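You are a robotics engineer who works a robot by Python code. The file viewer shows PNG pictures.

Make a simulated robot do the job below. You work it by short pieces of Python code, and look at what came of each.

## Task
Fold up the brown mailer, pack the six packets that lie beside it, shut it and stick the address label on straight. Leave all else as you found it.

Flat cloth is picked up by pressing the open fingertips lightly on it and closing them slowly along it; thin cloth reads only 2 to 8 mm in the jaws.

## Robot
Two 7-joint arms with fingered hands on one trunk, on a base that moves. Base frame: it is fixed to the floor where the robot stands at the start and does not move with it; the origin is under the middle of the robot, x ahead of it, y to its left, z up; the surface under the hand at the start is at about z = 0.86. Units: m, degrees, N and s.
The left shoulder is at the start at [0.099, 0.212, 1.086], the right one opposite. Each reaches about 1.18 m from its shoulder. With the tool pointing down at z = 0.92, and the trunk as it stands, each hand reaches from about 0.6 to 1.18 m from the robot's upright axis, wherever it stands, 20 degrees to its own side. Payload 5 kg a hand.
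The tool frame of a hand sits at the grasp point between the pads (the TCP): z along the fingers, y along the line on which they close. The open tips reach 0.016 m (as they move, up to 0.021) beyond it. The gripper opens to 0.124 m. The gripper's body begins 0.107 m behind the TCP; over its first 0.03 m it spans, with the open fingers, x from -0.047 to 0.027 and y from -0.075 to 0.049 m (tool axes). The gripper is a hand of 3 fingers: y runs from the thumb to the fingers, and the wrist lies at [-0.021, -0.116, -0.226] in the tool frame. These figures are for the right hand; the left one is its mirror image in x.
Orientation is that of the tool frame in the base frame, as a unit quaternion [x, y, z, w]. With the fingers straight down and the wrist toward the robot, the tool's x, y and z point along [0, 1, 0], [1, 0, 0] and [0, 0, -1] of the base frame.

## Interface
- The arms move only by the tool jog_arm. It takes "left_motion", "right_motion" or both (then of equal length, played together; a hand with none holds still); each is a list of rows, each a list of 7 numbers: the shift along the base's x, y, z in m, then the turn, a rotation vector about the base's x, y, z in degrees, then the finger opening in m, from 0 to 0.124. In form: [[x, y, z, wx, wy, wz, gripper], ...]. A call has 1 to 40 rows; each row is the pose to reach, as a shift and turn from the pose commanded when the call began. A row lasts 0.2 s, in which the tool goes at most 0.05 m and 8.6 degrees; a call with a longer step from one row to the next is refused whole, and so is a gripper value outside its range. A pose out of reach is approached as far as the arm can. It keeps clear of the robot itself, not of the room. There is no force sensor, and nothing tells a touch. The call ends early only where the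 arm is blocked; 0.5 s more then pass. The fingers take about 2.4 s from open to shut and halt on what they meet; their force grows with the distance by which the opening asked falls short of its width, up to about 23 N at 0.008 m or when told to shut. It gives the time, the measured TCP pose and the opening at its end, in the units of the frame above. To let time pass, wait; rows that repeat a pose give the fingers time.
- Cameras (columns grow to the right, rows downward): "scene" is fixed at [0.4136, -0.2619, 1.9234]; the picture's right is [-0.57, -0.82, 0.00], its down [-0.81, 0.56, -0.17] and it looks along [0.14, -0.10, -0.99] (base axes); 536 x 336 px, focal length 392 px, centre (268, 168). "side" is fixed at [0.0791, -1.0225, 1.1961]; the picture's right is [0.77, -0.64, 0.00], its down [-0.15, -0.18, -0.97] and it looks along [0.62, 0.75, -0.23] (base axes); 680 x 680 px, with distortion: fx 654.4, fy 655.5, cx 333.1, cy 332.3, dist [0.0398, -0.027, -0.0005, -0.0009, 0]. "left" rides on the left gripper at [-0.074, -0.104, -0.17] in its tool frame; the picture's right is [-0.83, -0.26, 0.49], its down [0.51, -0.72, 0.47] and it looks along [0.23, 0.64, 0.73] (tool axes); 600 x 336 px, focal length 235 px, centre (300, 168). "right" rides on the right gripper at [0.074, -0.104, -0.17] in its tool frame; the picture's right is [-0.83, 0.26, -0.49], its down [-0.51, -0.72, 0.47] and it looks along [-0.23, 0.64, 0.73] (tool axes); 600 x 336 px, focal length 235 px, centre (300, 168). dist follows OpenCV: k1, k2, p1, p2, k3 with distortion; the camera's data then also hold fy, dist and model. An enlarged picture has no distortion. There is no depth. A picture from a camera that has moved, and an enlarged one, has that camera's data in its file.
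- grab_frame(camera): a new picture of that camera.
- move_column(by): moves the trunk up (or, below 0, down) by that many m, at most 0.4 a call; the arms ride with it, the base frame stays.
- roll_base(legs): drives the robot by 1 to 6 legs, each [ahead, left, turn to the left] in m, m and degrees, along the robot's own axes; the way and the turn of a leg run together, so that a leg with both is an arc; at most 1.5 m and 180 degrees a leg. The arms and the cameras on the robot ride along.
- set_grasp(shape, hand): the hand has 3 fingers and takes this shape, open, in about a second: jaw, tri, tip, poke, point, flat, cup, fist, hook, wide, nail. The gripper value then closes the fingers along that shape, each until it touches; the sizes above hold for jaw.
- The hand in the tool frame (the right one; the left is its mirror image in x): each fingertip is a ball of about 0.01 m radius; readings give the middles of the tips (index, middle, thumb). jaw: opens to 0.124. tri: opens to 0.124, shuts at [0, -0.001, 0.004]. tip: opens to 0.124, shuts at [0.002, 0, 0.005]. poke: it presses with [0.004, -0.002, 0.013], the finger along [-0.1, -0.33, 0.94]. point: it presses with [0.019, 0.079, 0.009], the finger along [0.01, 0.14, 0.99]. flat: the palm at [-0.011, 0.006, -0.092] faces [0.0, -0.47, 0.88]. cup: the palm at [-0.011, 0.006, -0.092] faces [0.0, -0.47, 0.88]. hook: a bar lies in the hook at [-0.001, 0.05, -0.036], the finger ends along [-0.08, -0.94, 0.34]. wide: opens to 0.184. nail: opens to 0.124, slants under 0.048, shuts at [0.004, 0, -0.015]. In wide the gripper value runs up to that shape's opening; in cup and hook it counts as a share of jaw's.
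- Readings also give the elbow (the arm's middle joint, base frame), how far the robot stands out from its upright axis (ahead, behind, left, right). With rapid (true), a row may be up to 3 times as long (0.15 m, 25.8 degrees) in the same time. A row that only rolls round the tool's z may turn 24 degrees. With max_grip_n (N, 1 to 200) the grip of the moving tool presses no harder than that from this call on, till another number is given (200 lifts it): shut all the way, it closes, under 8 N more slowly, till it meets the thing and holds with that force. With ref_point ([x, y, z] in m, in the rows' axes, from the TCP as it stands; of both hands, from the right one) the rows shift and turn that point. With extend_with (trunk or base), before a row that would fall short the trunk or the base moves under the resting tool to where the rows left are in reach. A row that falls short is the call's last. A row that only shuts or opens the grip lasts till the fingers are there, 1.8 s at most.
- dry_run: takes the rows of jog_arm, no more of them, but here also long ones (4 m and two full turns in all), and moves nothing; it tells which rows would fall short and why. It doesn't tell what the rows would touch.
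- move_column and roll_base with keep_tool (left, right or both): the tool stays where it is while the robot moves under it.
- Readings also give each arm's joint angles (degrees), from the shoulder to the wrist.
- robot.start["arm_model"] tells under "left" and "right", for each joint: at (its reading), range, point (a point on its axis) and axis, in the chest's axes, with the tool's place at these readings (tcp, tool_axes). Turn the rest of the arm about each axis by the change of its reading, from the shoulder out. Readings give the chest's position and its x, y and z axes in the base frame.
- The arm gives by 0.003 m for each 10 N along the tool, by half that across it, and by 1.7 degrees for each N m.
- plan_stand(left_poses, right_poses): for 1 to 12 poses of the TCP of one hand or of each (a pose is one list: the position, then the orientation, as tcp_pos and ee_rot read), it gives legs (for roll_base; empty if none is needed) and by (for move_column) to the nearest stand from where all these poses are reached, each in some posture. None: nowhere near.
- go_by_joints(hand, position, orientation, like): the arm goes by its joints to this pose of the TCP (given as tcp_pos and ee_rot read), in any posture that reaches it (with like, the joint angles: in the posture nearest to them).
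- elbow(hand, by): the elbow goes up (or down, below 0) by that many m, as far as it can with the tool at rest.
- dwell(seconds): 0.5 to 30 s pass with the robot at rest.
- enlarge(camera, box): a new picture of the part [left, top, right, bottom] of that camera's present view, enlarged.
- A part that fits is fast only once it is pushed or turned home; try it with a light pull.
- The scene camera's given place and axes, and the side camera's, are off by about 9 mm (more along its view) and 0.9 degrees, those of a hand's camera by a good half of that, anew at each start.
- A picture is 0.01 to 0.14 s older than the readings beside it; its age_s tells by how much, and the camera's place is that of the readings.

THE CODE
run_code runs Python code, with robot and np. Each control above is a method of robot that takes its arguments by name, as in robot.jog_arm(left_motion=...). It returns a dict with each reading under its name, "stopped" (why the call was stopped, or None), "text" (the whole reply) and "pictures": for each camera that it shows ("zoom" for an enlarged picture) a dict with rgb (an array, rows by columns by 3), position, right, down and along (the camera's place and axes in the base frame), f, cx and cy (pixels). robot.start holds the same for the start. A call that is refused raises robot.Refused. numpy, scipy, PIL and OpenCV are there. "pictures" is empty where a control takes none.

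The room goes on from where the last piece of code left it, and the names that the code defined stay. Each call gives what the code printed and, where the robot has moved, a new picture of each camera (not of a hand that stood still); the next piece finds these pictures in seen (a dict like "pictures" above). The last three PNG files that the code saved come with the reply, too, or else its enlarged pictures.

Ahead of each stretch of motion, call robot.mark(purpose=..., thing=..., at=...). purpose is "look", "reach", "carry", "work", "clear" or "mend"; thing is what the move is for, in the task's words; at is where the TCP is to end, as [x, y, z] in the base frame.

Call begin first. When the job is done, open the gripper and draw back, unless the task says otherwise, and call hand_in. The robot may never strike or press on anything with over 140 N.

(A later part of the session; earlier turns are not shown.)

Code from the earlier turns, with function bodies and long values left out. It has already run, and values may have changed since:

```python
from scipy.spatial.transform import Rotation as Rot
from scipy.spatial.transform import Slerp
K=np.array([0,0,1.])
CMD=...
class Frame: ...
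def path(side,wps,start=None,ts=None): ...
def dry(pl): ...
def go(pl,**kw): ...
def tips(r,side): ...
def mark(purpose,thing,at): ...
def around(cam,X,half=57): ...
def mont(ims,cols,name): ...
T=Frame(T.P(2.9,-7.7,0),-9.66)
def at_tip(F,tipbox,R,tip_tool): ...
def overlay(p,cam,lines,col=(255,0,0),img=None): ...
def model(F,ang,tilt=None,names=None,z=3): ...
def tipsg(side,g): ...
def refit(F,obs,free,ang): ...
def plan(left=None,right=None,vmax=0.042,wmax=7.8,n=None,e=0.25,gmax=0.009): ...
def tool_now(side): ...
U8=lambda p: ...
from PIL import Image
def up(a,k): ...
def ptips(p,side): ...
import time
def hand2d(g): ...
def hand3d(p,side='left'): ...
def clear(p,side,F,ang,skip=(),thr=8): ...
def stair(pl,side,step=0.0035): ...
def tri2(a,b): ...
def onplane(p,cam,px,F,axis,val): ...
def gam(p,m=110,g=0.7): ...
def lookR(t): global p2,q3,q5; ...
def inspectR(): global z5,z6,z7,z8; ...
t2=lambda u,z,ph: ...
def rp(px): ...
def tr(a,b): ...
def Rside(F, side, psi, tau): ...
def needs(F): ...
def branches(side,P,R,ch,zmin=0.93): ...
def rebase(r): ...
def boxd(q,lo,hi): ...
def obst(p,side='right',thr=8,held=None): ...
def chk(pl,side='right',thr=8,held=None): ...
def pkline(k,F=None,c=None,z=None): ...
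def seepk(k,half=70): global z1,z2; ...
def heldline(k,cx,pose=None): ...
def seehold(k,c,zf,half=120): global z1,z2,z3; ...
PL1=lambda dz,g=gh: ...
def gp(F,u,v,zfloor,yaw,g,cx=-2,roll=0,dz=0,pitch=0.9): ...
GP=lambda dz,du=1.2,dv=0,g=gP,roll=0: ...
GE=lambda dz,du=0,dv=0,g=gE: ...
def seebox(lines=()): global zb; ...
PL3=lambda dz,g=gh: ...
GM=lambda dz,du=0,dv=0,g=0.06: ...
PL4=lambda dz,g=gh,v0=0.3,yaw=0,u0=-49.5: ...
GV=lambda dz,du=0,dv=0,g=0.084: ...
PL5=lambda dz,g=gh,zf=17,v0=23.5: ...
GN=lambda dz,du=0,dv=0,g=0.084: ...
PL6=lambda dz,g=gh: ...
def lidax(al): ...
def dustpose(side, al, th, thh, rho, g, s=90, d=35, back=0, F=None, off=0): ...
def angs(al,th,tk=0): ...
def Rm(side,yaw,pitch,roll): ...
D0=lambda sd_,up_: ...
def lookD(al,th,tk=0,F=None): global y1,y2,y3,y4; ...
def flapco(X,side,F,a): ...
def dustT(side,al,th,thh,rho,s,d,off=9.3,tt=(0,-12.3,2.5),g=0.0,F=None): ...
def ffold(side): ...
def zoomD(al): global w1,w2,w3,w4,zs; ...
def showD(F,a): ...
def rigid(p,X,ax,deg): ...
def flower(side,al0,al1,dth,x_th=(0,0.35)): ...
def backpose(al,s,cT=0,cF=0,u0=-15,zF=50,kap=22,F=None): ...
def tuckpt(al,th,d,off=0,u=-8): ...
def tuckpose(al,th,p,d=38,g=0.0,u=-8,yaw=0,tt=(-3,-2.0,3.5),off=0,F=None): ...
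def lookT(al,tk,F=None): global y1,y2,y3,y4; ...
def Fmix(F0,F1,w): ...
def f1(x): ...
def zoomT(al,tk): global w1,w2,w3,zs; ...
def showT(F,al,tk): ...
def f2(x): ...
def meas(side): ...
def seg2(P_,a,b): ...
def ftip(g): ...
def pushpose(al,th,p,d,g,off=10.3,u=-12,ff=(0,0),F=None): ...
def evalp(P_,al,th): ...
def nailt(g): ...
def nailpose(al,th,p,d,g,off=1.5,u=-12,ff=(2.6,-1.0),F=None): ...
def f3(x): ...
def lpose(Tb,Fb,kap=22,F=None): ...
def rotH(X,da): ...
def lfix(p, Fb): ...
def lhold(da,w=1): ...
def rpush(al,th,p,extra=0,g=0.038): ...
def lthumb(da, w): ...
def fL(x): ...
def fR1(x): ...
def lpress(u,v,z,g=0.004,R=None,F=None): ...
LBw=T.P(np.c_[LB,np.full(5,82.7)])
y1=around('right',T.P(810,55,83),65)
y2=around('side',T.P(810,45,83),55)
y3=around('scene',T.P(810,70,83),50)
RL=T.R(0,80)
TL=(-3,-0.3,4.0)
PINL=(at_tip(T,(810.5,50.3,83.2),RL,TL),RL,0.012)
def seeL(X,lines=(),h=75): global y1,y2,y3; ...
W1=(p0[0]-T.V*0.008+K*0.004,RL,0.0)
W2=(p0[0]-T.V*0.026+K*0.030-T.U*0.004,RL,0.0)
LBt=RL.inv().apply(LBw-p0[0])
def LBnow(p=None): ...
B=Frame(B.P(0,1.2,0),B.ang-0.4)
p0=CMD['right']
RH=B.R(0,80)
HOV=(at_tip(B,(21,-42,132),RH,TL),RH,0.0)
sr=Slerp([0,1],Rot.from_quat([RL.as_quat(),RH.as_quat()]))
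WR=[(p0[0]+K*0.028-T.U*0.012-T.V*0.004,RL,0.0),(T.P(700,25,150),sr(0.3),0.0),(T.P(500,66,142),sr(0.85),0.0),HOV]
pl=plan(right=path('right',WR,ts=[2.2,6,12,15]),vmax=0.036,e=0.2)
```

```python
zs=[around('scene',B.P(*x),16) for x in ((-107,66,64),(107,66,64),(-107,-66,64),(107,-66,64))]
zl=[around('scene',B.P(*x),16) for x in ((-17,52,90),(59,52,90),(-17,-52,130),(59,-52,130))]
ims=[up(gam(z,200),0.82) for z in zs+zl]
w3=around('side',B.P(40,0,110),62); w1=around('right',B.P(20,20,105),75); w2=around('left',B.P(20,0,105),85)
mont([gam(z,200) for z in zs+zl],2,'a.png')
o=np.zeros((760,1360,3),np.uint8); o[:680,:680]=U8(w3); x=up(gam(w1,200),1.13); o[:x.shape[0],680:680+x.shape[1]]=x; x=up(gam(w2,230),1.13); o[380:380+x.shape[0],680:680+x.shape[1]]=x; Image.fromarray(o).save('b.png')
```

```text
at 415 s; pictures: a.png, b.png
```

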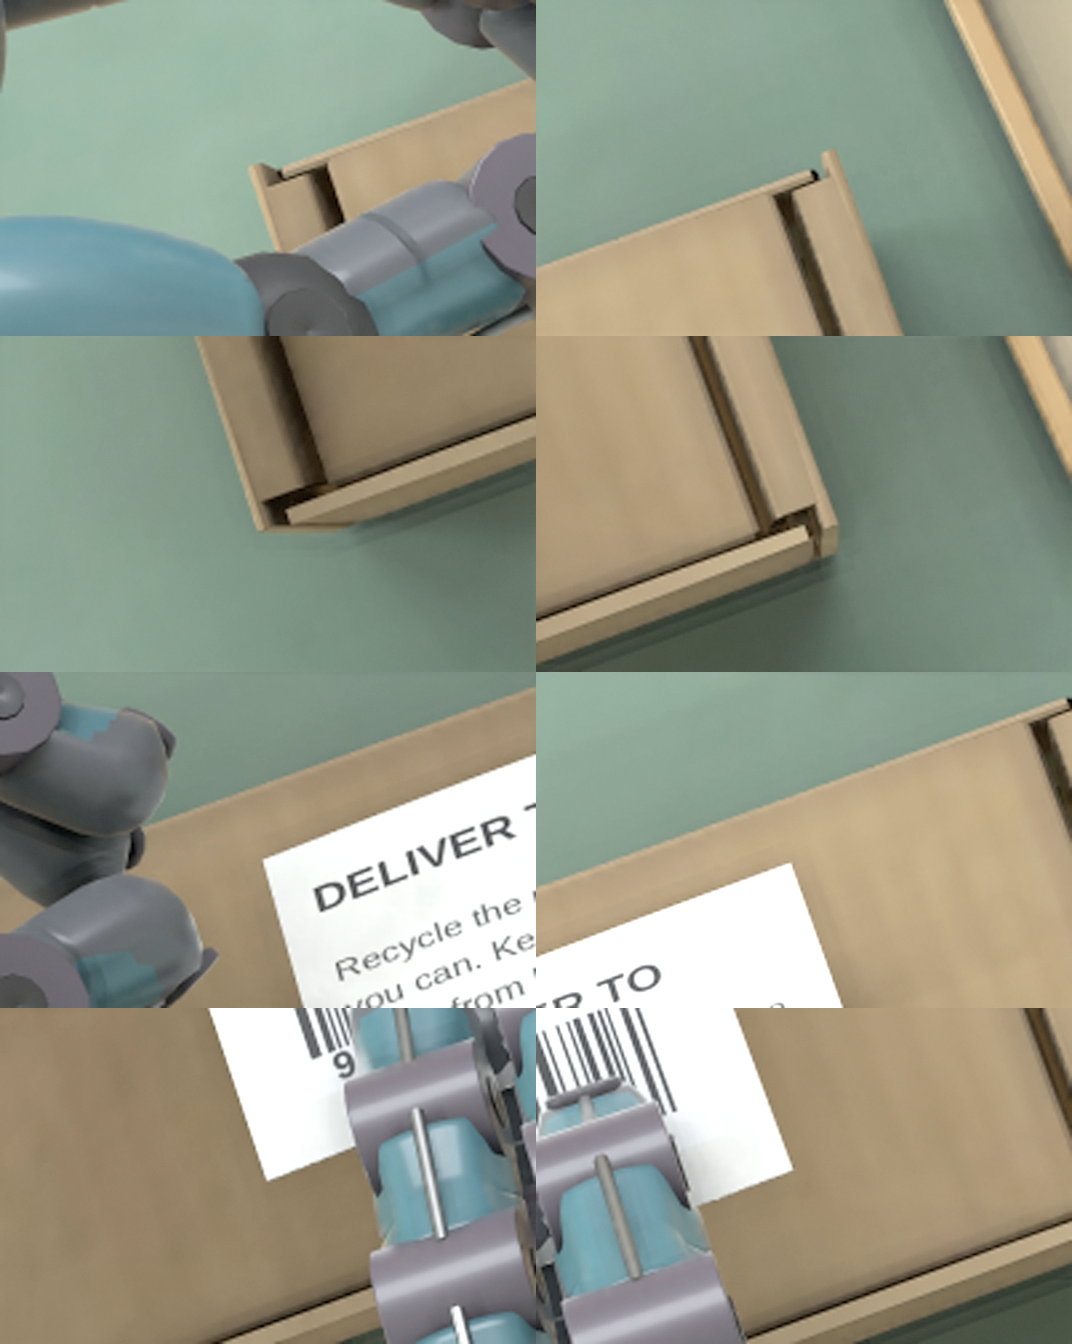

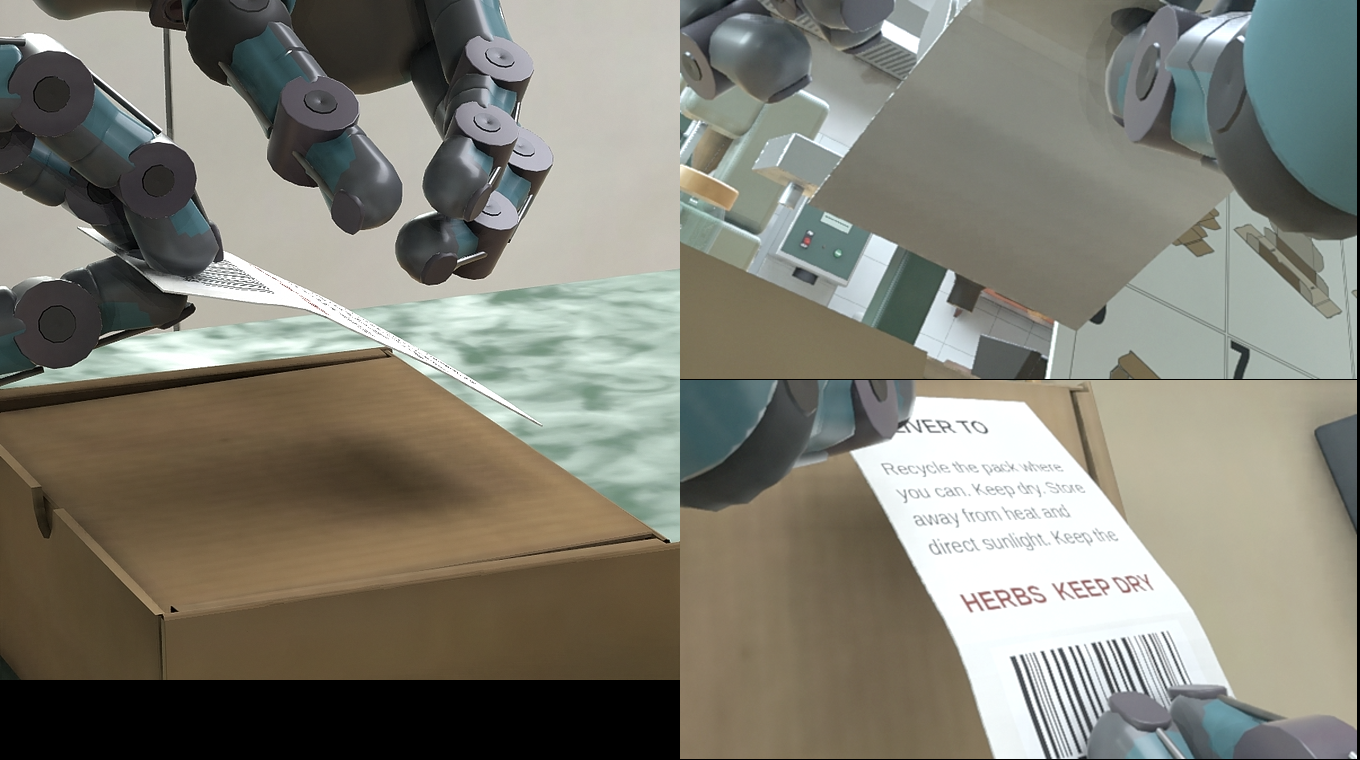

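```python
obs=[('scene',zs[0],'outL',(-172.8,68.3),0,(249,168)),('scene',zs[1],'outR',(172.8,68.3),0,(835-536,149)),('scene',zs[2],'outL',(-172.8,-68.3),0,(255,531-336)),('scene',zs[3],'outR',(172.8,-68.3),0,(837-536,524-336))]
Bn,An=refit(B,obs,['lid'],angs(0,90,90))
P={'FL':(264,859-672),'FR':(792-536,862-672),'NL':(267,1181-1008),'NR':(793-536,1168-1008)}; Z=dict(zip(P,zl))
oth={'FL':[('right',w1,((812-680)/1.13,200/1.13))],'FR':[('right',w1,((1077-680)/1.13,329/1.13)),('side',w3,(543,426)),('left',w2,((1025-680)/1.13,(402-380)/1.13))],'NL':[('side',w3,(77,226))],'NR':[('side',w3,(166,293))]}
LP={}
for k_ in P:
    xs_=[Bn.inv(tri2(('scene',Z[k_],P[k_]),o_)) for o_ in oth[k_]]; print(k_,[x.round(1).tolist() for x in xs_]); LP[k_]=xs_[0]
for a,b in (('FL','FR'),('NL','NR')):
    z_=(LP[a][2]+LP[b][2])/2; A_=onplane(Z[a],'scene',P[a],Bn,2,z_); B_=onplane(Z[b],'scene',P[b],Bn,2,z_); d=B_-A_; print(a,b,A_,B_,np.degrees(np.arctan2(d[1],d[0])).round(2),np.linalg.norm(d).round(1))
print('hinge1 R',onplane(w3,'side',(305,308),Bn,0,59),'hinge2 R',onplane(w3,'side',(428,366),Bn,0,59),'far R',onplane(w3,'side',(543,426),Bn,0,59),'near R',onplane(w3,'side',(166,293),Bn,0,59))
print('lid left edge',onplane(w3,'side',(2,411),Bn,0,-98.3),onplane(w3,'side',(375,358),Bn,0,-98.3),'wall',onplane(w3,'side',(2,398),Bn,0,-100))
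print(Bn.inv(CMD['right'][0]+CMD['right'][1].apply(np.array(TL)/1000)))
```

```text
{'lid': 88.2} tilt [ 0.4  0.1 -0.  -0.  -0.  -0.2] res [-0.4 -0.   0.2  0.1  0.1 -0.   0.1 -0. ]
at T [399.  128.2   0. ] -4.06
FL [[-19.7, 50.3, 87.6]]
FR [[56.3, 51.8, 86.7], [55.4, 51.5, 85.4], [55.7, 51.8, 83.3]]
NL [[-19.0, -52.4, 134.2]]
NR [[57.4, -50.6, 132.6]]
FL FR [-20.7  50.5  87.2] [55.7 51.9 87.2] 1.05 76.4
NL NR [-19.  -51.7 133.4] [ 57.6 -50.1 133.4] 1.2 76.6
hinge1 R [ 59.  -15.7 125.4] hinge2 R [ 59.   17.2 106.5] far R [59.  49.2 86.5] near R [ 59.  -51.7 132.9]
lid left edge [-98.3 -56.6  62.8] [-98.3  58.2  66.3] wall [-100.   -56.    66.3]
[ 20.7476 -42.049  132.    ]
at 415 s; pictures: none, as the robot has not moved
```

```python
yaw0=B.ang-Bn.ang; B=Bn; YW=yaw0-1.1; UP=21.9
def lay(v,z,p,g=0.0,u=UP): R=B.R(YW,p); return (at_tip(B,(u,v,z),R,TL),R,g)
print(np.degrees((B.R(yaw0,80)*CMD['right'][1].inv()).magnitude()))
def arc(z,c): return 57.8-np.sqrt(c*c-(z-66.5)**2)
WR=[lay(-36.5,120,80),lay(arc(112,103.7),112,80),lay(arc(101,103.8),101,74),lay(arc(90,103.9),90,66)]
pl=plan(right=path('right',WR,ts=[2.6,4.6,7.3,10.5]),n=11,e=0.2)
for p in pl['right']: print(B.inv(p[0]+p[1].apply(np.array(TL)/1000)).round(1),clear(p,'right',B,angs(-1.75,90,90),thr=6))
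r=go(pl); time.sleep(0.7); tool_now('right')
TG=np.array([(20.5+a*38.2,0.5+b*57.5,0) for a,b in ((-1,-1),(1,-1),(1,1),(-1,1),(-1,-1))]); lidz=lambda v:66.5-(65-v)*0.0305; TG[:,2]=lidz(TG[:,1])+0.4
def seeLid():
    global w3,y3,w2
    w3=around('side',B.P(35,0,78),66); y3=around('scene',B.P(20,0,70),46); w2=around('left',B.P(20,0,72),85); L=[B.P(TG)]
    o=np.zeros((810,1360,3),np.uint8); o[:680,:680]=overlay(w3,'side',L); x=up(overlay(y3,'scene',L),1.26); o[:x.shape[0],680:680+x.shape[1]]=x; x=up(overlay(w2,'left',L,img=gam(w2,230)),1.13); o[428:428+x.shape[0],680:680+x.shape[1]]=x; Image.fromarray(o).save('b.png')
seeLid(); zl=[around('scene',B.P(*x),16) for x in ((-17,56,67),(59,56,67),(-17,-52,94),(59,-52,94))]; mont([overlay(z,'scene',[B.P(TG)],img=gam(z,200)) for z in zl],2,'a.png')
```

```text
1.1900545917936407e-14
[ 21.1 -40.5 129.5] []
[ 21.6 -38.2 124.9] []
[ 21.9 -36.5 120.2] []
[ 21.9 -35.7 115.8] []
[ 21.9 -35.4 111.5] []
[ 21.9 -37.  107. ] []
[ 21.9 -39.4 102.7] []
[ 21.9 -40.9  98.6] ['th-front 5']
[ 21.9 -42.1  94.8] ['th-front 3', 'th-lid 6']
[ 21.9 -43.   91.6] ['th-front 2', 'th-lid 5', 'th-tuck 6']
[ 21.9 -43.4  90. ] ['th-front 1', 'th-lid 4', 'th-tuck 5']
t 417.9 stopped None
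  left tcp [-42.8  48.3 130.6] err [-0.2  0.1  0.2] [-0.  -0.2 -0.1] g 0.005 q [50.8, 37.1, -35.4, 90.4, -97.9, 50.0, -135.7]
     tips(box) [[-34.5, 61.7, 133.0], [-46.3, 56.4, 113.0], [-39.8, 35.1, 132.2]] tool [[-8.7, 12.4, 5.0], [15.1, 11.8, 4.4], [-0.2, -13.3, 3.2]]
  right tcp [ 19.3 -46.3  92.7] err [0.4 0.6 0.8] [-0.   0.2  0. ] g 0.0 q [22.0, 12.2, -45.3, 106.9, -83.0, -51.7, 84.4]
     tips(box) [[11.6, -39.4, 96.2], [35.5, -39.2, 96.4], [19.5, -47.6, 82.1]] tool [[7.8, 5.9, 4.7], [-16.1, 6.4, 5.1], [-0.3, -10.2, 3.1]]
[[9.0, 6.0, 5.0], [-16.0, 7.0, 6.0], [0.0, -9.0, 3.0]] 0.0 [[10.0, -40.0, 96.0], [35.0, -39.0, 96.0], [18.0, -47.0, 83.0]]
at 418 s; pictures: scene, right, side, b.png, a.png
```

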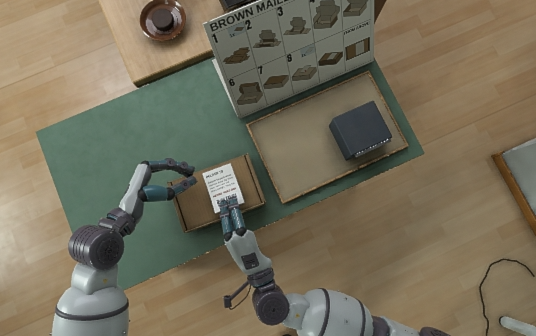

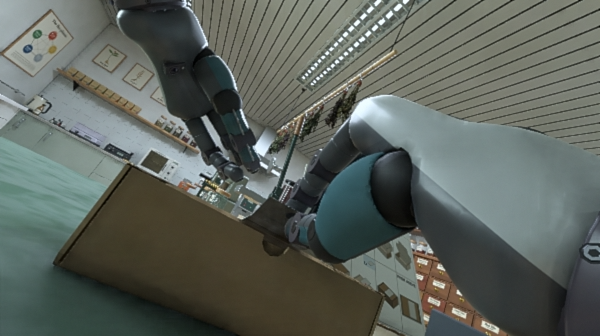

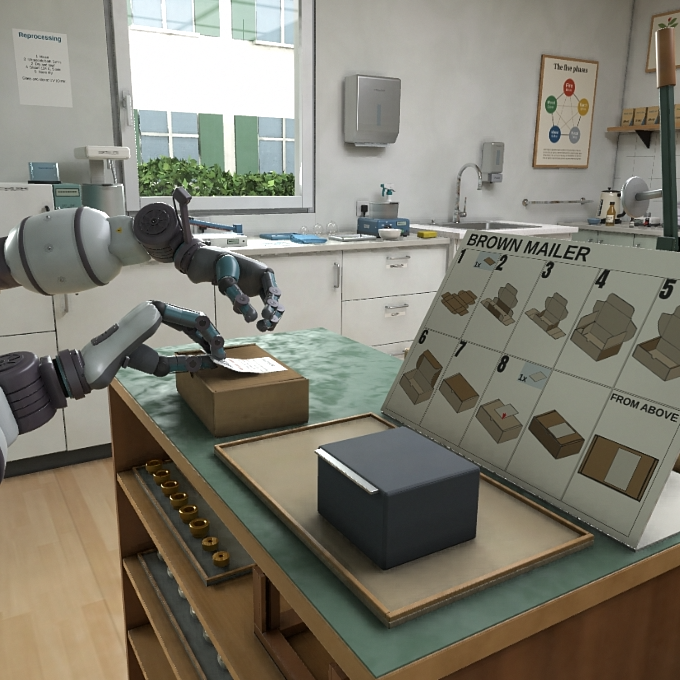

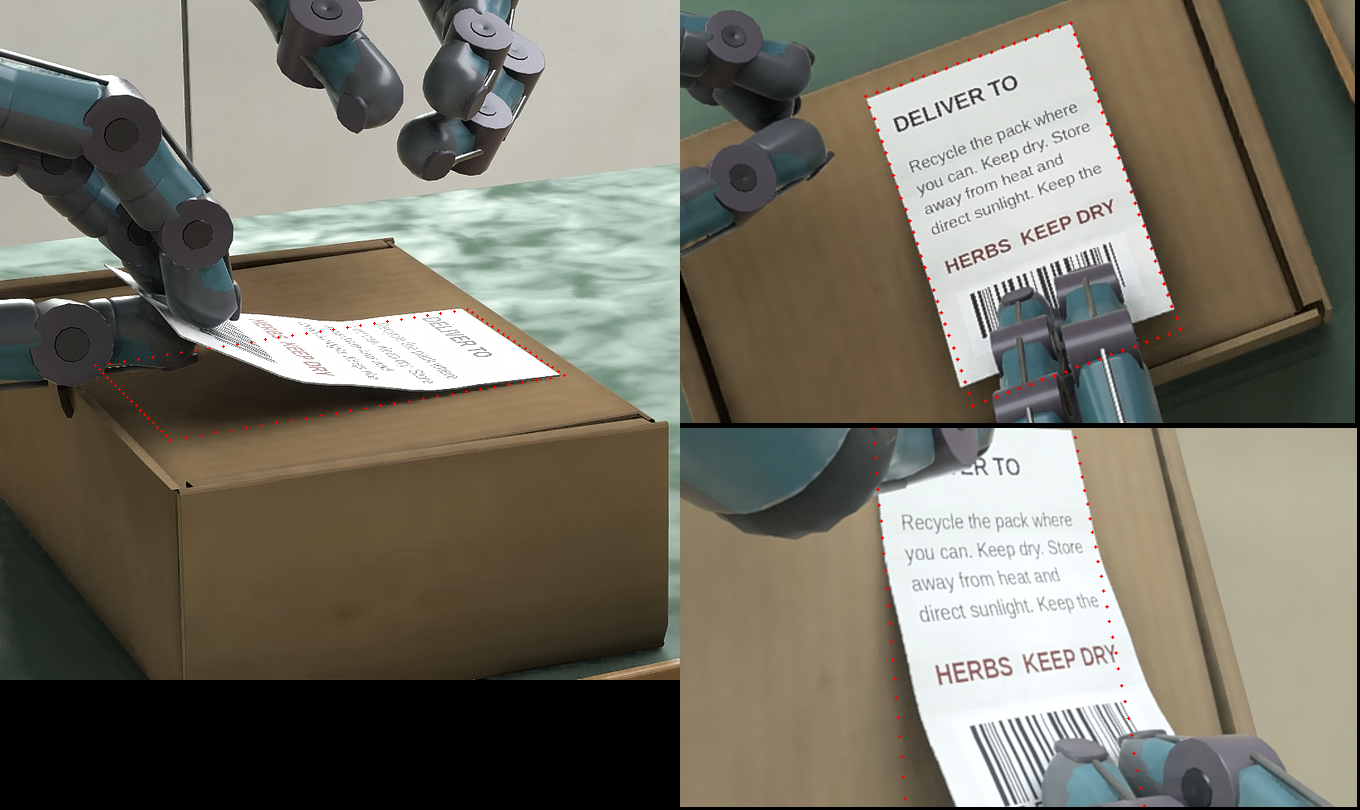

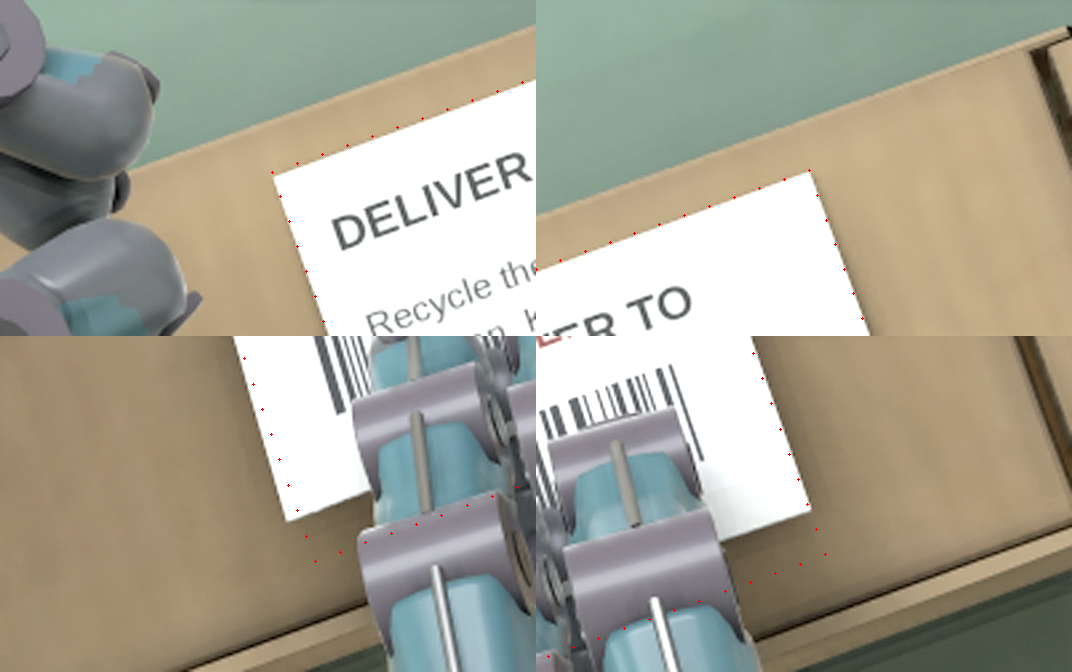

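```python
gL=CMD['left'][2]; RW=CMD['left'][1]
def lp(u,v,h): return (at_tip(B,(u,v,lidz(v)+h),RW,(15.1,11.8,4.4)),RW,gL)
WL=[lp(5,44,32),lp(19.5,39.5,19),lp(20.5,39,11),lp(20.5,39,7.2)]
pl=plan(left=path('left',WL,ts=[3.2,5,6.5,8]),n=8,e=0.25)
for p in pl['left']: print(B.inv(ptips(p,'left')).round(0).tolist(),clear(p,'left',B,angs(-1.75,90,90),thr=8))
dry(pl); mark('work','address label',pl['left'][-1][0]); r=go(pl); time.sleep(0.6); tool_now('left'); seeLid()
```

```text
[[-23.0, 58.0, 130.0], [-34.0, 54.0, 110.0], [-27.0, 33.0, 130.0]] []
[[-3.0, 54.0, 126.0], [-15.0, 49.0, 105.0], [-8.0, 28.0, 125.0]] []
[[13.0, 50.0, 119.0], [1.0, 45.0, 99.0], [8.0, 24.0, 119.0]] []
[[25.0, 46.0, 112.0], [14.0, 41.0, 91.0], [20.0, 20.0, 111.0]] []
[[31.0, 44.0, 103.0], [20.0, 39.0, 83.0], [27.0, 18.0, 102.0]] ['md-lid 7']
[[32.0, 44.0, 97.0], [21.0, 39.0, 77.0], [27.0, 18.0, 96.0]] ['md-back 4', 'md-lid 1']
[[32.0, 44.0, 93.0], [21.0, 39.0, 73.0], [27.0, 18.0, 93.0]] ['md-back 1', 'md-lid -3']
[[32.0, 44.0, 92.0], [21.0, 39.0, 72.0], [27.0, 18.0, 92.0]] ['md-back 0', 'md-lid -4']
8 rows: every row is in reach
left fingertips at the last pose, as now bent (base frame): [[0.611, -0.257, 0.952], [0.609, -0.245, 0.931], [0.587, -0.245, 0.951]]
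t 419.6 stopped None
  left tcp [25.2 31.6 94.1] err [1.2 0.7 3.6] [ 0.3 -0.2 -0.1] g 0.0049 q [48.6, 33.7, -39.1, 92.6, -105.2, 45.6, -130.7]
     tips(box) [[33.5, 44.9, 96.6], [21.2, 38.6, 77.1], [28.3, 18.3, 95.6]] tool [[-8.7, 12.4, 5.0], [15.1, 10.6, 3.8], [-0.2, -13.3, 3.2]]
  right tcp [ 19.2 -46.4  92.5] err [0.3 0.5 0.6] [ 0.   0.3 -0.1] g 0.0 q [22.0, 12.2, -45.3, 106.7, -83.0, -51.7, 84.5]
     tips(box) [[11.5, -39.6, 96.0], [35.4, -39.4, 96.2], [19.4, -47.7, 81.9]] tool [[7.8, 5.9, 4.7], [-16.1, 6.4, 5.1], [-0.3, -10.2, 3.1]]
[[-10.0, 12.0, 5.0], [14.0, 11.0, 5.0], [-1.0, -13.0, 3.0]] 0.004 [[33.0, 44.0, 94.0], [21.0, 39.0, 74.0], [27.0, 18.0, 93.0]]
at 420 s; pictures: scene, left, side, b.png
```

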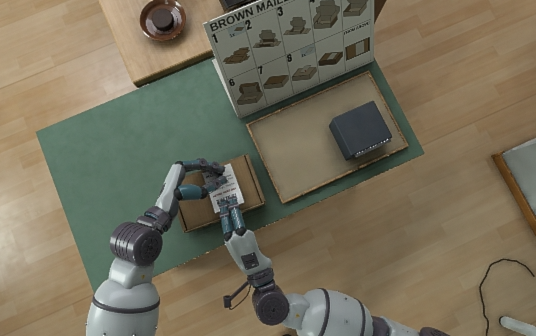

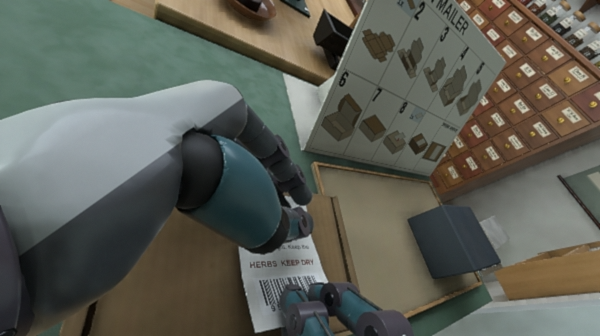

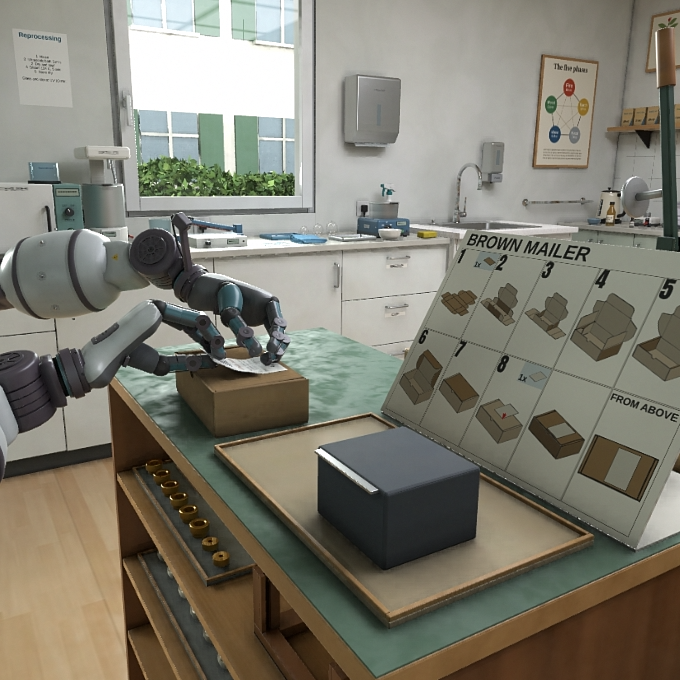

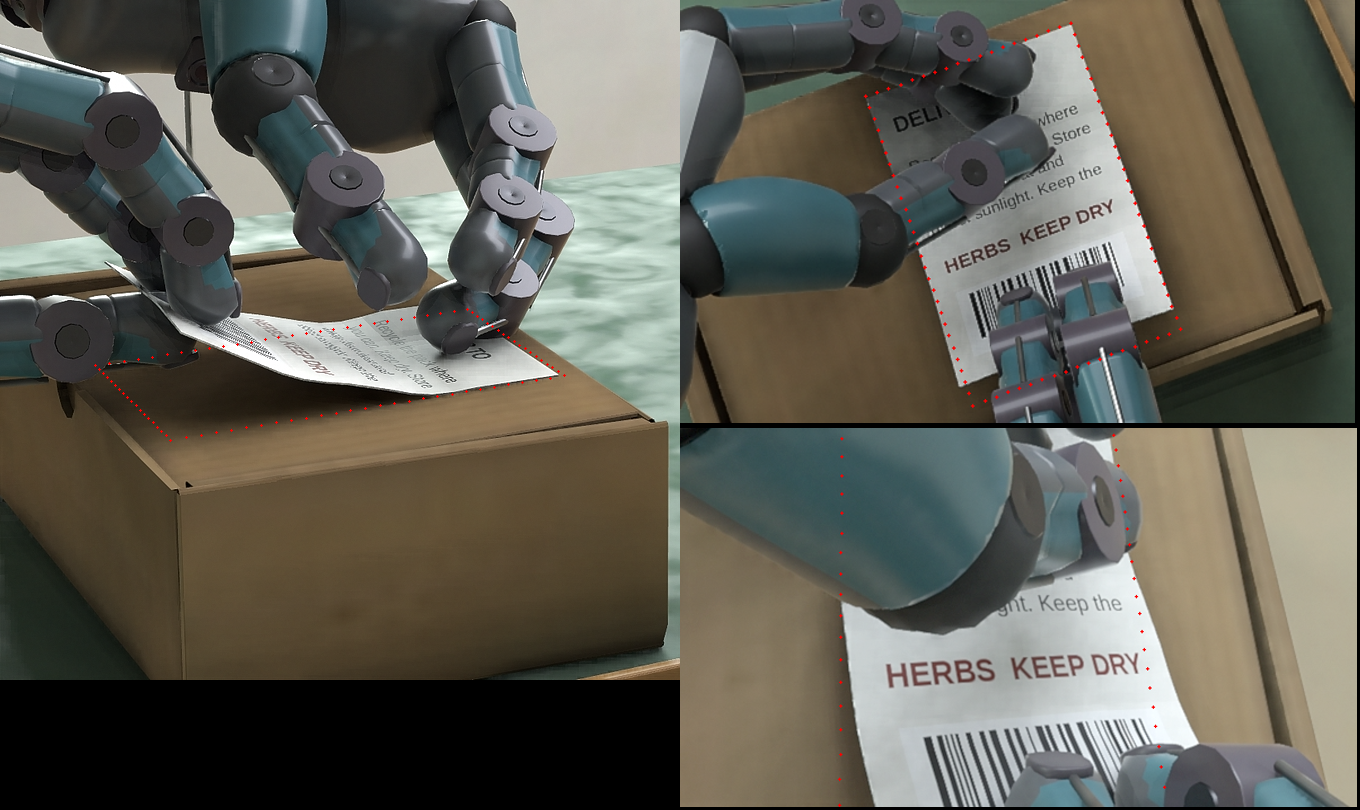

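```python
p0=CMD['right']; yv=p0[1].apply([0,1,0]); a=p0[0]+yv*0.007
WR=[(p0[0]+yv*0.003,p0[1],0.007),(a-B.V*0.002,p0[1],0.015),(a-B.V*0.034+K*0.001,p0[1],0.018),(B.P(45,-135,125),B.R(YW,64),0.04),(B.P(85,-185,165),B.R(YW,62),0.062)]
pl=plan(right=path('right',WR,ts=[1.2,2.6,6,9.5,12.5]),n=13,e=0.15,gmax=0.0105); stair(pl,'right')
for p in pl['right']: print(B.inv(p[0]).round(0),round(p[2],3),clear(p,'right',B,angs(-1.75,90,90),thr=5))
dry(pl); mark('clear','address label',pl['right'][-1][0]); r=go(pl); time.sleep(0.4); seeLid()
```

```text
[ 19. -46.  93.] 0.0 ['th-front 2', 'th-lid 5']
[ 19. -46.  96.] 0.009 ['th-front -0', 'th-lid 3', 'th-tuck 4']
[ 19. -46.  98.] 0.015 ['th-front 0', 'th-lid 3', 'th-tuck 4']
[ 19. -51.  99.] 0.015 ['th-front 2', 'th-lid 5']
[ 19. -62.  99.] 0.015 []
[ 19. -75.  99.] 0.015 []
[ 21. -89. 102.] 0.023 []
[  28. -106.  109.] 0.029 []
[  39. -124.  119.] 0.036 []
[  49. -142.  129.] 0.043 []
[  62. -159.  142.] 0.051 []
[  77. -176.  157.] 0.058 []
[  85. -185.  165.] 0.062 []
13 rows: every row is in reach
right fingertips at the last pose, as now bent (base frame): [[0.385, -0.247, 1.027], [0.38, -0.27, 1.027], [0.375, -0.253, 1.014]]
t 423.3 stopped None
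  left tcp [25.7 29.5 93.9] err [ 1.7 -1.4  3.4] [ 0.3  0.1 -0.1] g 0.0049 q [48.8, 33.7, -39.2, 92.8, -105.7, 45.7, -130.2]
     tips(box) [[34.0, 42.9, 96.4], [22.5, 37.5, 75.6], [28.8, 16.3, 95.4]] tool [[-8.7, 12.4, 5.0], [15.7, 11.7, 5.1], [-0.2, -13.3, 3.2]]
  right tcp [  86.2 -184.9  164.6] err [ 1.2  0.1 -0.4] [0.2 0.  0.2] g 0.0632 q [9.2, 20.4, -45.7, 132.5, -75.2, -56.5, 68.3]
     tips(box) [[77.6, -161.1, 197.2], [102.5, -162.2, 198.4], [86.0, -202.2, 124.3]] tool [[8.9, 39.9, 5.8], [-16.0, 40.6, 4.5], [-0.1, -43.7, 3.5]]
at 424 s; pictures: scene, right, side, b.png
```

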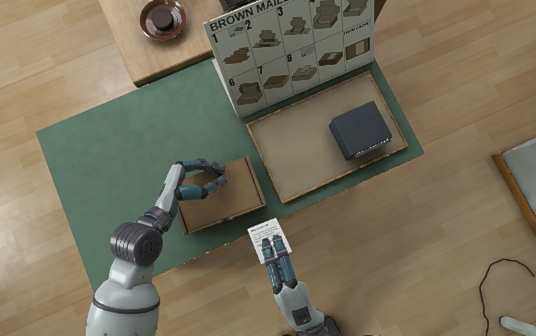

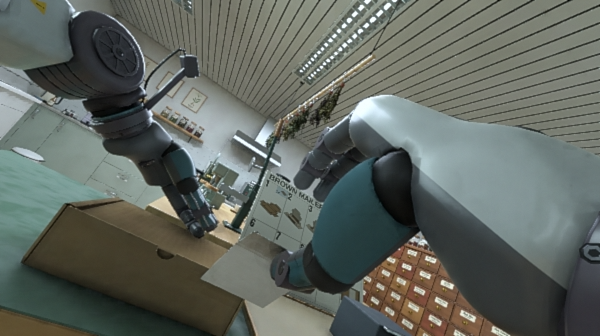

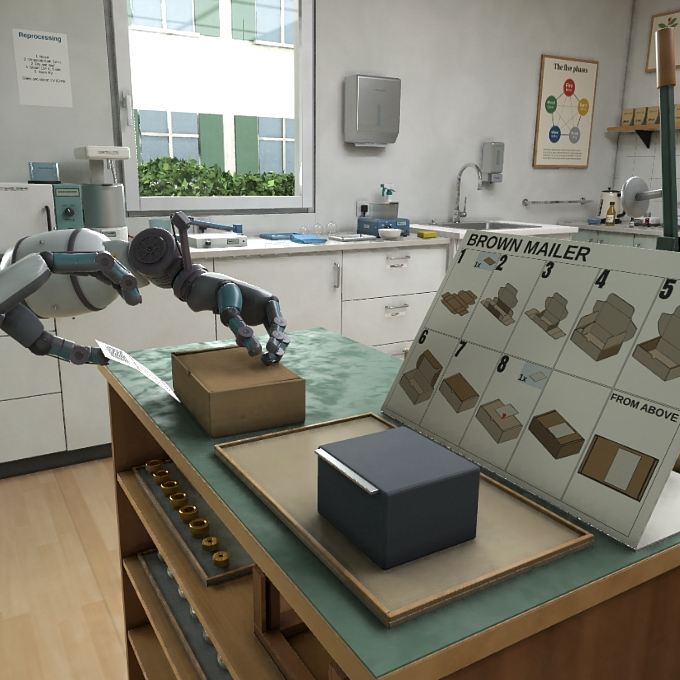

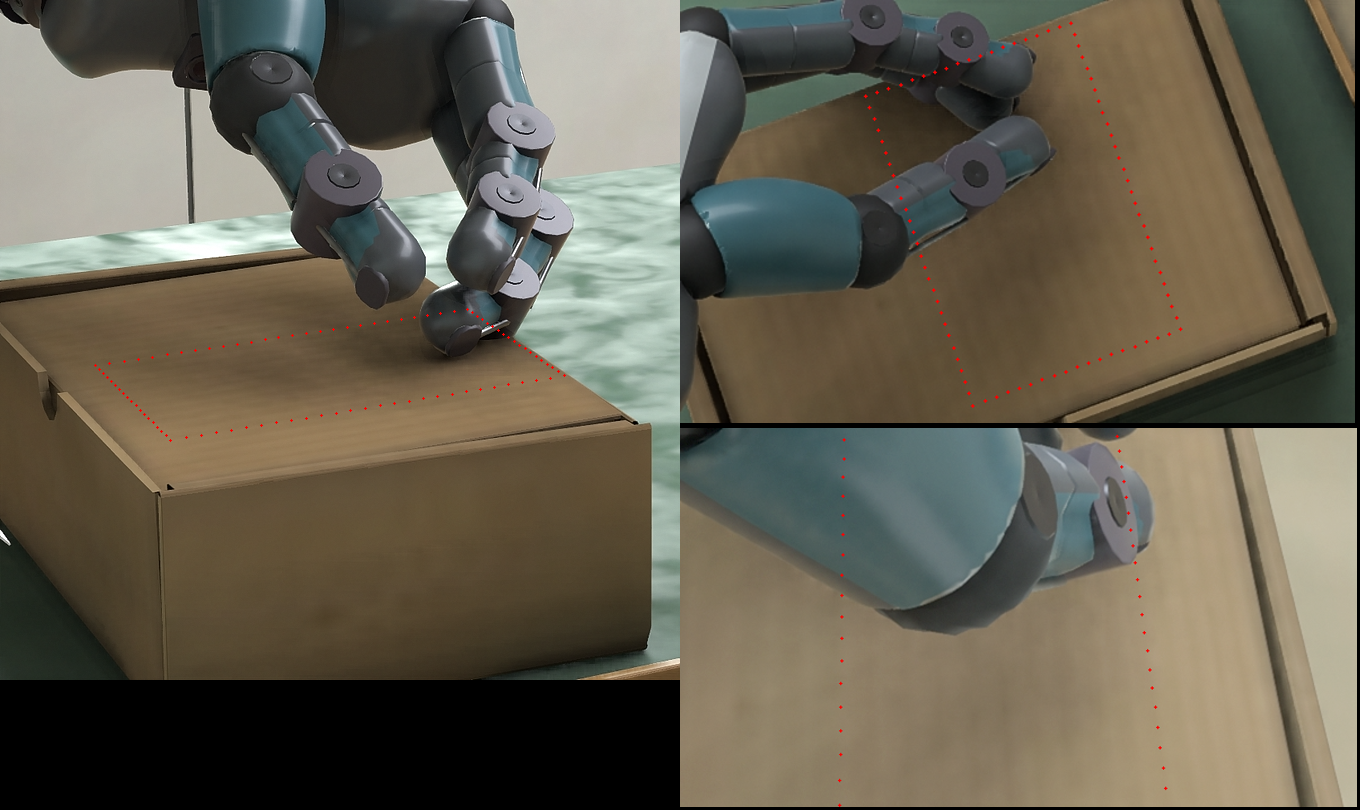

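```python
th_=tips(r,'right')[2]; s1=around('side',th_+B.V*0.008,28); s2=around('side',th_+B.V*0.04-K*0.02,70); s3=around('right',th_+B.V*0.008,35); s4=around('left',th_+B.V*0.03,70); s5=around('scene',th_+B.V*0.04,45)
o=np.zeros((680+760,1360,3),np.uint8); o[:680,:680]=gam(s1,230); o[:680,680:]=gam(s2,230)
for i,(z,m) in enumerate(((s3,170),(s4,230),(s5,230))):
    x=up(gam(z,m),1.13)[:380,:680]; o[680+(i//2)*380:680+(i//2)*380+x.shape[0],(i%2)*680:(i%2)*680+x.shape[1]]=x
Image.fromarray(o).save('a.png'); print(r['text'])
```

```text
clock: 423.3
left_tcp_pos: [0.5989, -0.2463, 0.9522]
left_ee_rot: [0.635, 0.576, -0.454, 0.244]
left_gripper_width: 0.0049
left_shape: wide
left_fingertips: [[-0.0087, 0.0124, 0.005], [0.0157, 0.0117, 0.0051], [-0.0002, -0.0133, 0.0032]]
left_joint angles: [48.8, 33.7, -39.2, 92.8, -105.7, 45.7, -130.2]
left_elbow: [0.2204, 0.2636, 1.0159]
right_tcp_pos: [0.3762, -0.2542, 1.0229]
right_ee_rot: [0.677, 0.525, 0.317, 0.408]
right_gripper_width: 0.0632
right_shape: jaw
right_fingertips: [[0.0089, 0.0399, 0.0058], [-0.016, 0.0406, 0.0045], [-0.0001, -0.0437, 0.0035]]
right_joint angles: [9.2, 20.4, -45.7, 132.5, -75.2, -56.5, 68.3]
right_elbow: [-0.1878, -0.4902, 0.8817]
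right joints allow a turn about the tool's z of: [40.0, -300.0]
trunk travel left (down, up): [-0.525, 0.038]
robot x, y, heading: [-0.1411, -0.1417, -9.6]
stands out: [0.812, 0.26, 0.555, 0.443]
chest position: [-0.1237, -0.1421, 1.3481]
chest axes: [[0.9514, -0.1628, -0.2616], [0.1687, 0.9857, 0.0], [0.2578, -0.0441, 0.9652]]
at 424 s; pictures: a.png
```

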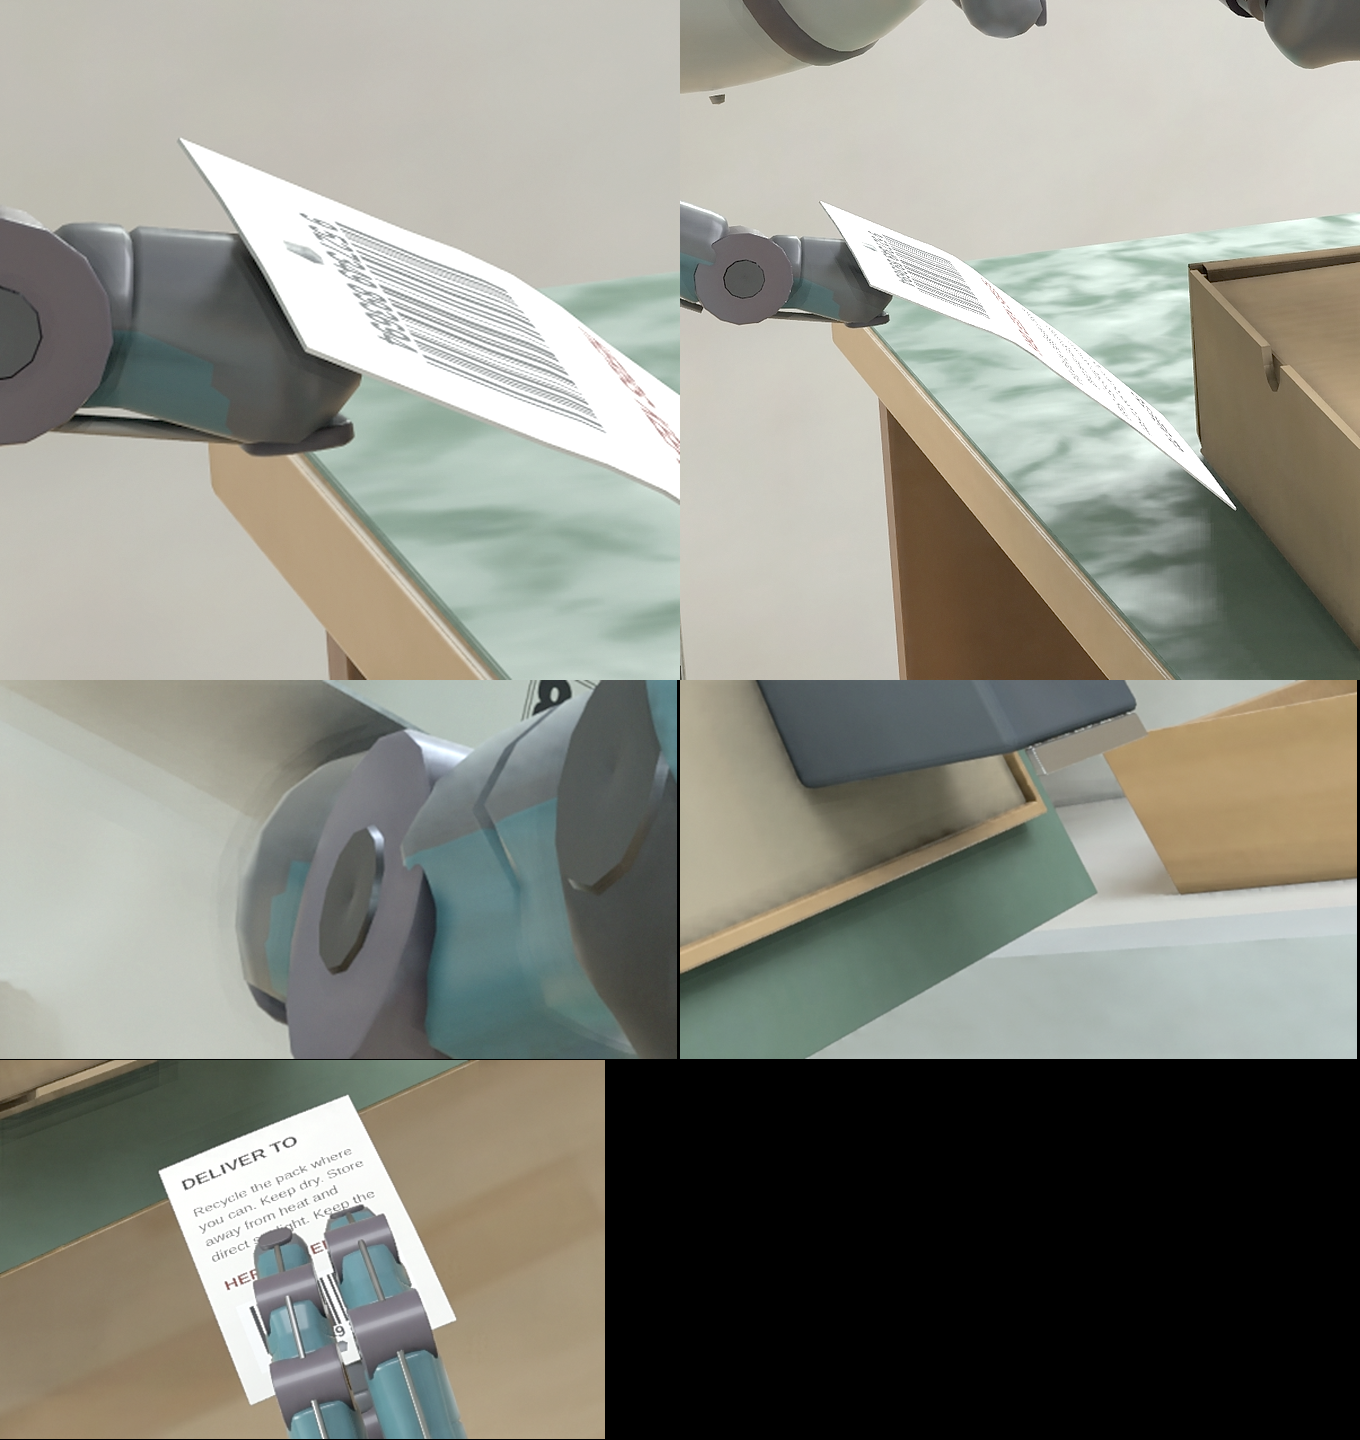

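```python
k=1.13; sc={'NL':(249/k,344/k),'NR':(455/k,260/k),'FL':(159/k,110/k),'FR':(349/k,36/k)}; sd={'NL':(140,202),'NR':(191,288),'FR':(555,510)}
Q={}
for n_ in sd: Q[n_]=B.inv(tri2(('scene',s5,sc[n_]),('side',s2,sd[n_]))); print(n_,Q[n_].round(1))
print('FL',onplane(s5,'scene',sc['FL'],B,2,Q['FR'][2]))
uh=Q['NR'][0]+(Q['FR'][0]-Q['NR'][0])*0.38; H1=onplane(s2,'side',(336,341),B,0,uh); d=Q['NR']-H1; print('H1',H1,'s1',np.degrees(np.arctan2(d[2],-d[1])),np.linalg.norm(d)); d=H1-Q['FR']; print('s23',np.degrees(np.arctan2(d[2],-d[1])))
print('thumb',B.inv(tips(r,'right'))[2].round(1))
for g in (0,0.015,0.063,0.08,0.1,0.124):
    h=hand2d(g); d=h['T'][3][0]-h['T'][2][0]; print(g,h['T'][3][0].round(1),np.degrees(np.arctan2(d[0],d[1])).round(1))
def hh(pa,pb):
    na,Xa,ra=hand3d(pa,'left'); nb,Xb,rb=hand3d(pb,'right'); D=np.linalg.norm(Xa[:,None]-Xb[None],axis=2)*1000-ra[:,None]-rb[None]; i,j=np.unravel_index(D.argmin(),D.shape); return '%s-%s %.0f'%(na[i],nb[j],D[i,j])
def tpose(u,v,z,p,g,yaw=0): R=B.R(yaw,p); return (at_tip(B,(u,v,z),R,tipsg('right',g)[2]),R,g)
for g in (0.063,0.08,0.1,0.12):
    for p in (35,42,50): print(g,p,[hh(lp(u_,v_,11),tpose(19,-43,81,p,g)) for u_,v_ in ((20,39),(20,3),(5,3),(5,10))],clear(tpose(19,-43,81,p,g),'right',B,angs(-1.75,90,90),thr=9))
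```

```text
NL [  49.2 -203.7  138. ]
NR [ 125.4 -201.8  134. ]
FR [ 120.1 -115.2   62.2]
FL [  43.8 -115.7   62.2]
H1 [ 123.4 -169.1  115.8] s1 29.046000226491913 37.45596703071617
s23 44.85008377549372
thumb [  86.  -202.2  124.3]
0 [-11.   4.] 33.8
0.015 [-18.6   3.2] 37.3
0.063 [-42.1   3.8] 21.2
0.08 [-50.5   3.9] 11.5
0.1 [-60.6   3.6] -6.7
0.124 [-72.   2.] -12.6
0.063 35 ['th-ix 7', 'ix-nail 2', 'ix-nail 8', 'ix-nail 8'] ['th-lid 8']
0.063 42 ['th-ix 8', 'th-th 7', 'th-th 10', 'th-th 16'] ['th-lid 8']
0.063 50 ['th-ix 11', 'th-th 7', 'th-th 10', 'th-th 16'] ['th-lid 8']
0.08 35 ['ix-nail 19', 'th-th 7', 'th-th 10', 'th-th 16'] ['nail-lid 7']
0.08 42 ['th-ix 24', 'th-th 7', 'th-th 10', 'th-th 16'] ['nail-lid 8']
0.08 50 ['th-ix 26', 'th-th 7', 'th-th 10', 'th-th 16'] ['th-lid 8']
0.1 35 ['ix-nail 22', 'th-th 4', 'th-th 10', 'th-th 16'] ['nail-lid 4']
0.1 42 ['th-th 36', 'th-th 6', 'th-th 10', 'th-th 16'] ['nail-lid 5']
0.1 50 ['th-th 36', 'th-th 7', 'th-th 10', 'th-th 16'] ['nail-lid 6']
0.12 35 ['ix-ix 31', 'th-th 2', 'th-th 9', 'th-th 15'] ['nail-lid 4']
0.12 42 ['th-th 36', 'th-th 5', 'th-th 10', 'th-th 16'] ['nail-lid 4']
0.12 50 ['th-th 36', 'th-th 6', 'th-th 10', 'th-th 16'] ['nail-lid 5']
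at 424 s; pictures: none, as the robot has not moved
```

```python
B=Frame(B.P(0.5,-7,0),B.ang); G2=0.076
WL=[lp(20,45,24),lp(-5,50,38),lp(-45,57,46)]
WR=[tpose(76,-190,132,72,0.07,YW),tpose(58,-150,136,79,G2,YW),tpose(30,-80,131,79,G2,YW),tpose(20.5,-46,126,79,G2,YW)]
pl=plan(left=path('left',WL,ts=[2,5,12]),right=path('right',WR,ts=[2.5,5.2,9,12]),n=13,e=0.2); stair(pl,'right'); stair(pl,'left')
for a,b in zip(pl['left'],pl['right']):
    t_=B.inv(ptips(b,'right'))[2]; zt=b[1].apply([0,0,1]); p=np.degrees(np.arccos(-zt[2])); s1=91-p+4; s23=s1+19*np.cos(np.radians(s1+15))/0.86
    print(t_.round(0),round(p),round(b[2],3),'far edge',(t_[1:]+[9*np.sin(np.radians(s1))+29*np.cos(np.radians(s1))+76.6*np.cos(np.radians(s23)),9*np.cos(np.radians(s1))-29*np.sin(np.radians(s1))-76.6*np.sin(np.radians(s23))]).round(0),hh(a,b),B.inv(ptips(a,'left'))[1].round(0))
dry(pl); mark('mend','address label',pl['right'][-1][0]); r=go(pl); time.sleep(0.9)
zs=[around('scene',B.P(*x),16) for x in ((-107,66,64),(107,66,64),(-107,-66,64),(107,-66,64))]
zl=[around('scene',B.P(*x),16) for x in ((-17,50,86),(59,50,86),(-17,-52,135),(59,-52,135))]
w3=around('side',B.P(40,0,110),62); w1=around('right',B.P(20,10,110),85); w2=around('left',B.P(20,0,105),85)
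mont([gam(z,200) for z in zs+zl],2,'a.png')
o=np.zeros((760,1360,3),np.uint8); o[:680,:680]=U8(w3); x=up(gam(w1,200),1.13); o[:x.shape[0],680:680+x.shape[1]]=x; x=up(gam(w2,230),1.13); o[380:380+x.shape[0],680:680+x.shape[1]]=x; Image.fromarray(o).save('b.png')
```

```text
[  83. -194.  128.] 64 0.062 far edge [-111.   66.] th-nail 178 [20. 45. 77.]
[  81. -193.  130.] 67 0.066 far edge [-108.   71.] th-nail 178 [20. 45. 84.]
[  77. -190.  133.] 71 0.066 far edge [-102.   80.] th-nail 179 [19. 45. 91.]
[  71. -182.  134.] 74 0.072 far edge [-92.  85.] th-nail 178 [11. 47. 97.]
[  64. -164.  137.] 77 0.072 far edge [-72.  91.] th-nail 169 [  0.  49. 102.]
[  56. -146.  136.] 79 0.076 far edge [-52.  93.] th-nail 155 [ -8.  50. 104.]
[  48. -126.  135.] 79 0.076 far edge [-33.  92.] th-nail 139 [-15.  52. 106.]
[  39. -105.  133.] 79 0.076 far edge [-12.  90.] th-nail 121 [-22.  53. 108.]
[ 32. -86. 132.] 79 0.076 far edge [ 7. 88.] th-nail 106 [-28.  54. 109.]
[ 27. -71. 130.] 79 0.076 far edge [22. 87.] th-nail 96 [-34.  55. 110.]
[ 24. -59. 128.] 79 0.076 far edge [34. 85.] th-nail 88 [-39.  56. 111.]
[ 21. -50. 127.] 79 0.076 far edge [43. 84.] th-nail 82 [-43.  57. 111.]
[ 21. -46. 126.] 79 0.076 far edge [47. 83.] th-nail 80 [-45.  57. 111.]
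13 rows: every row is in reach
left fingertips at the last pose, as now bent (base frame): [[0.637, -0.196, 0.991], [0.635, -0.184, 0.97], [0.613, -0.185, 0.99]]
right fingertips at the last pose, as now bent (base frame): [[0.54, -0.218, 1.071], [0.534, -0.242, 1.071], [0.522, -0.222, 0.991]]
t 427.2 stopped None
  left tcp [-40.7  48.6 129.9] err [ 0.8 -0.3  0.1] [-0.1  0.  -0.1] g 0.0049 q [50.4, 37.7, -35.6, 91.7, -98.5, 49.8, -134.6]
     tips(box) [[-32.3, 61.9, 132.3], [-43.8, 56.4, 111.5], [-37.6, 35.3, 131.5]] tool [[-8.7, 12.4, 5.0], [15.7, 11.7, 5.1], [-0.2, -13.3, 3.2]]
  right tcp [ 20.  -40.3 173.6] err [-0.5  0.4 -0.8] [-0.3 -0.1 -0. ] g 0.075 q [24.7, 13.6, -46.4, 109.0, -94.3, -52.4, 90.3]
     tips(box) [[10.7, -25.3, 219.7], [36.5, -27.1, 219.6], [20.4, -47.0, 124.8]] tool [[9.5, 48.1, 5.5], [-16.3, 47.7, 4.2], [-0.4, -49.2, 3.0]]
at 427 s; pictures: scene, right, left, side, a.png, b.png
```

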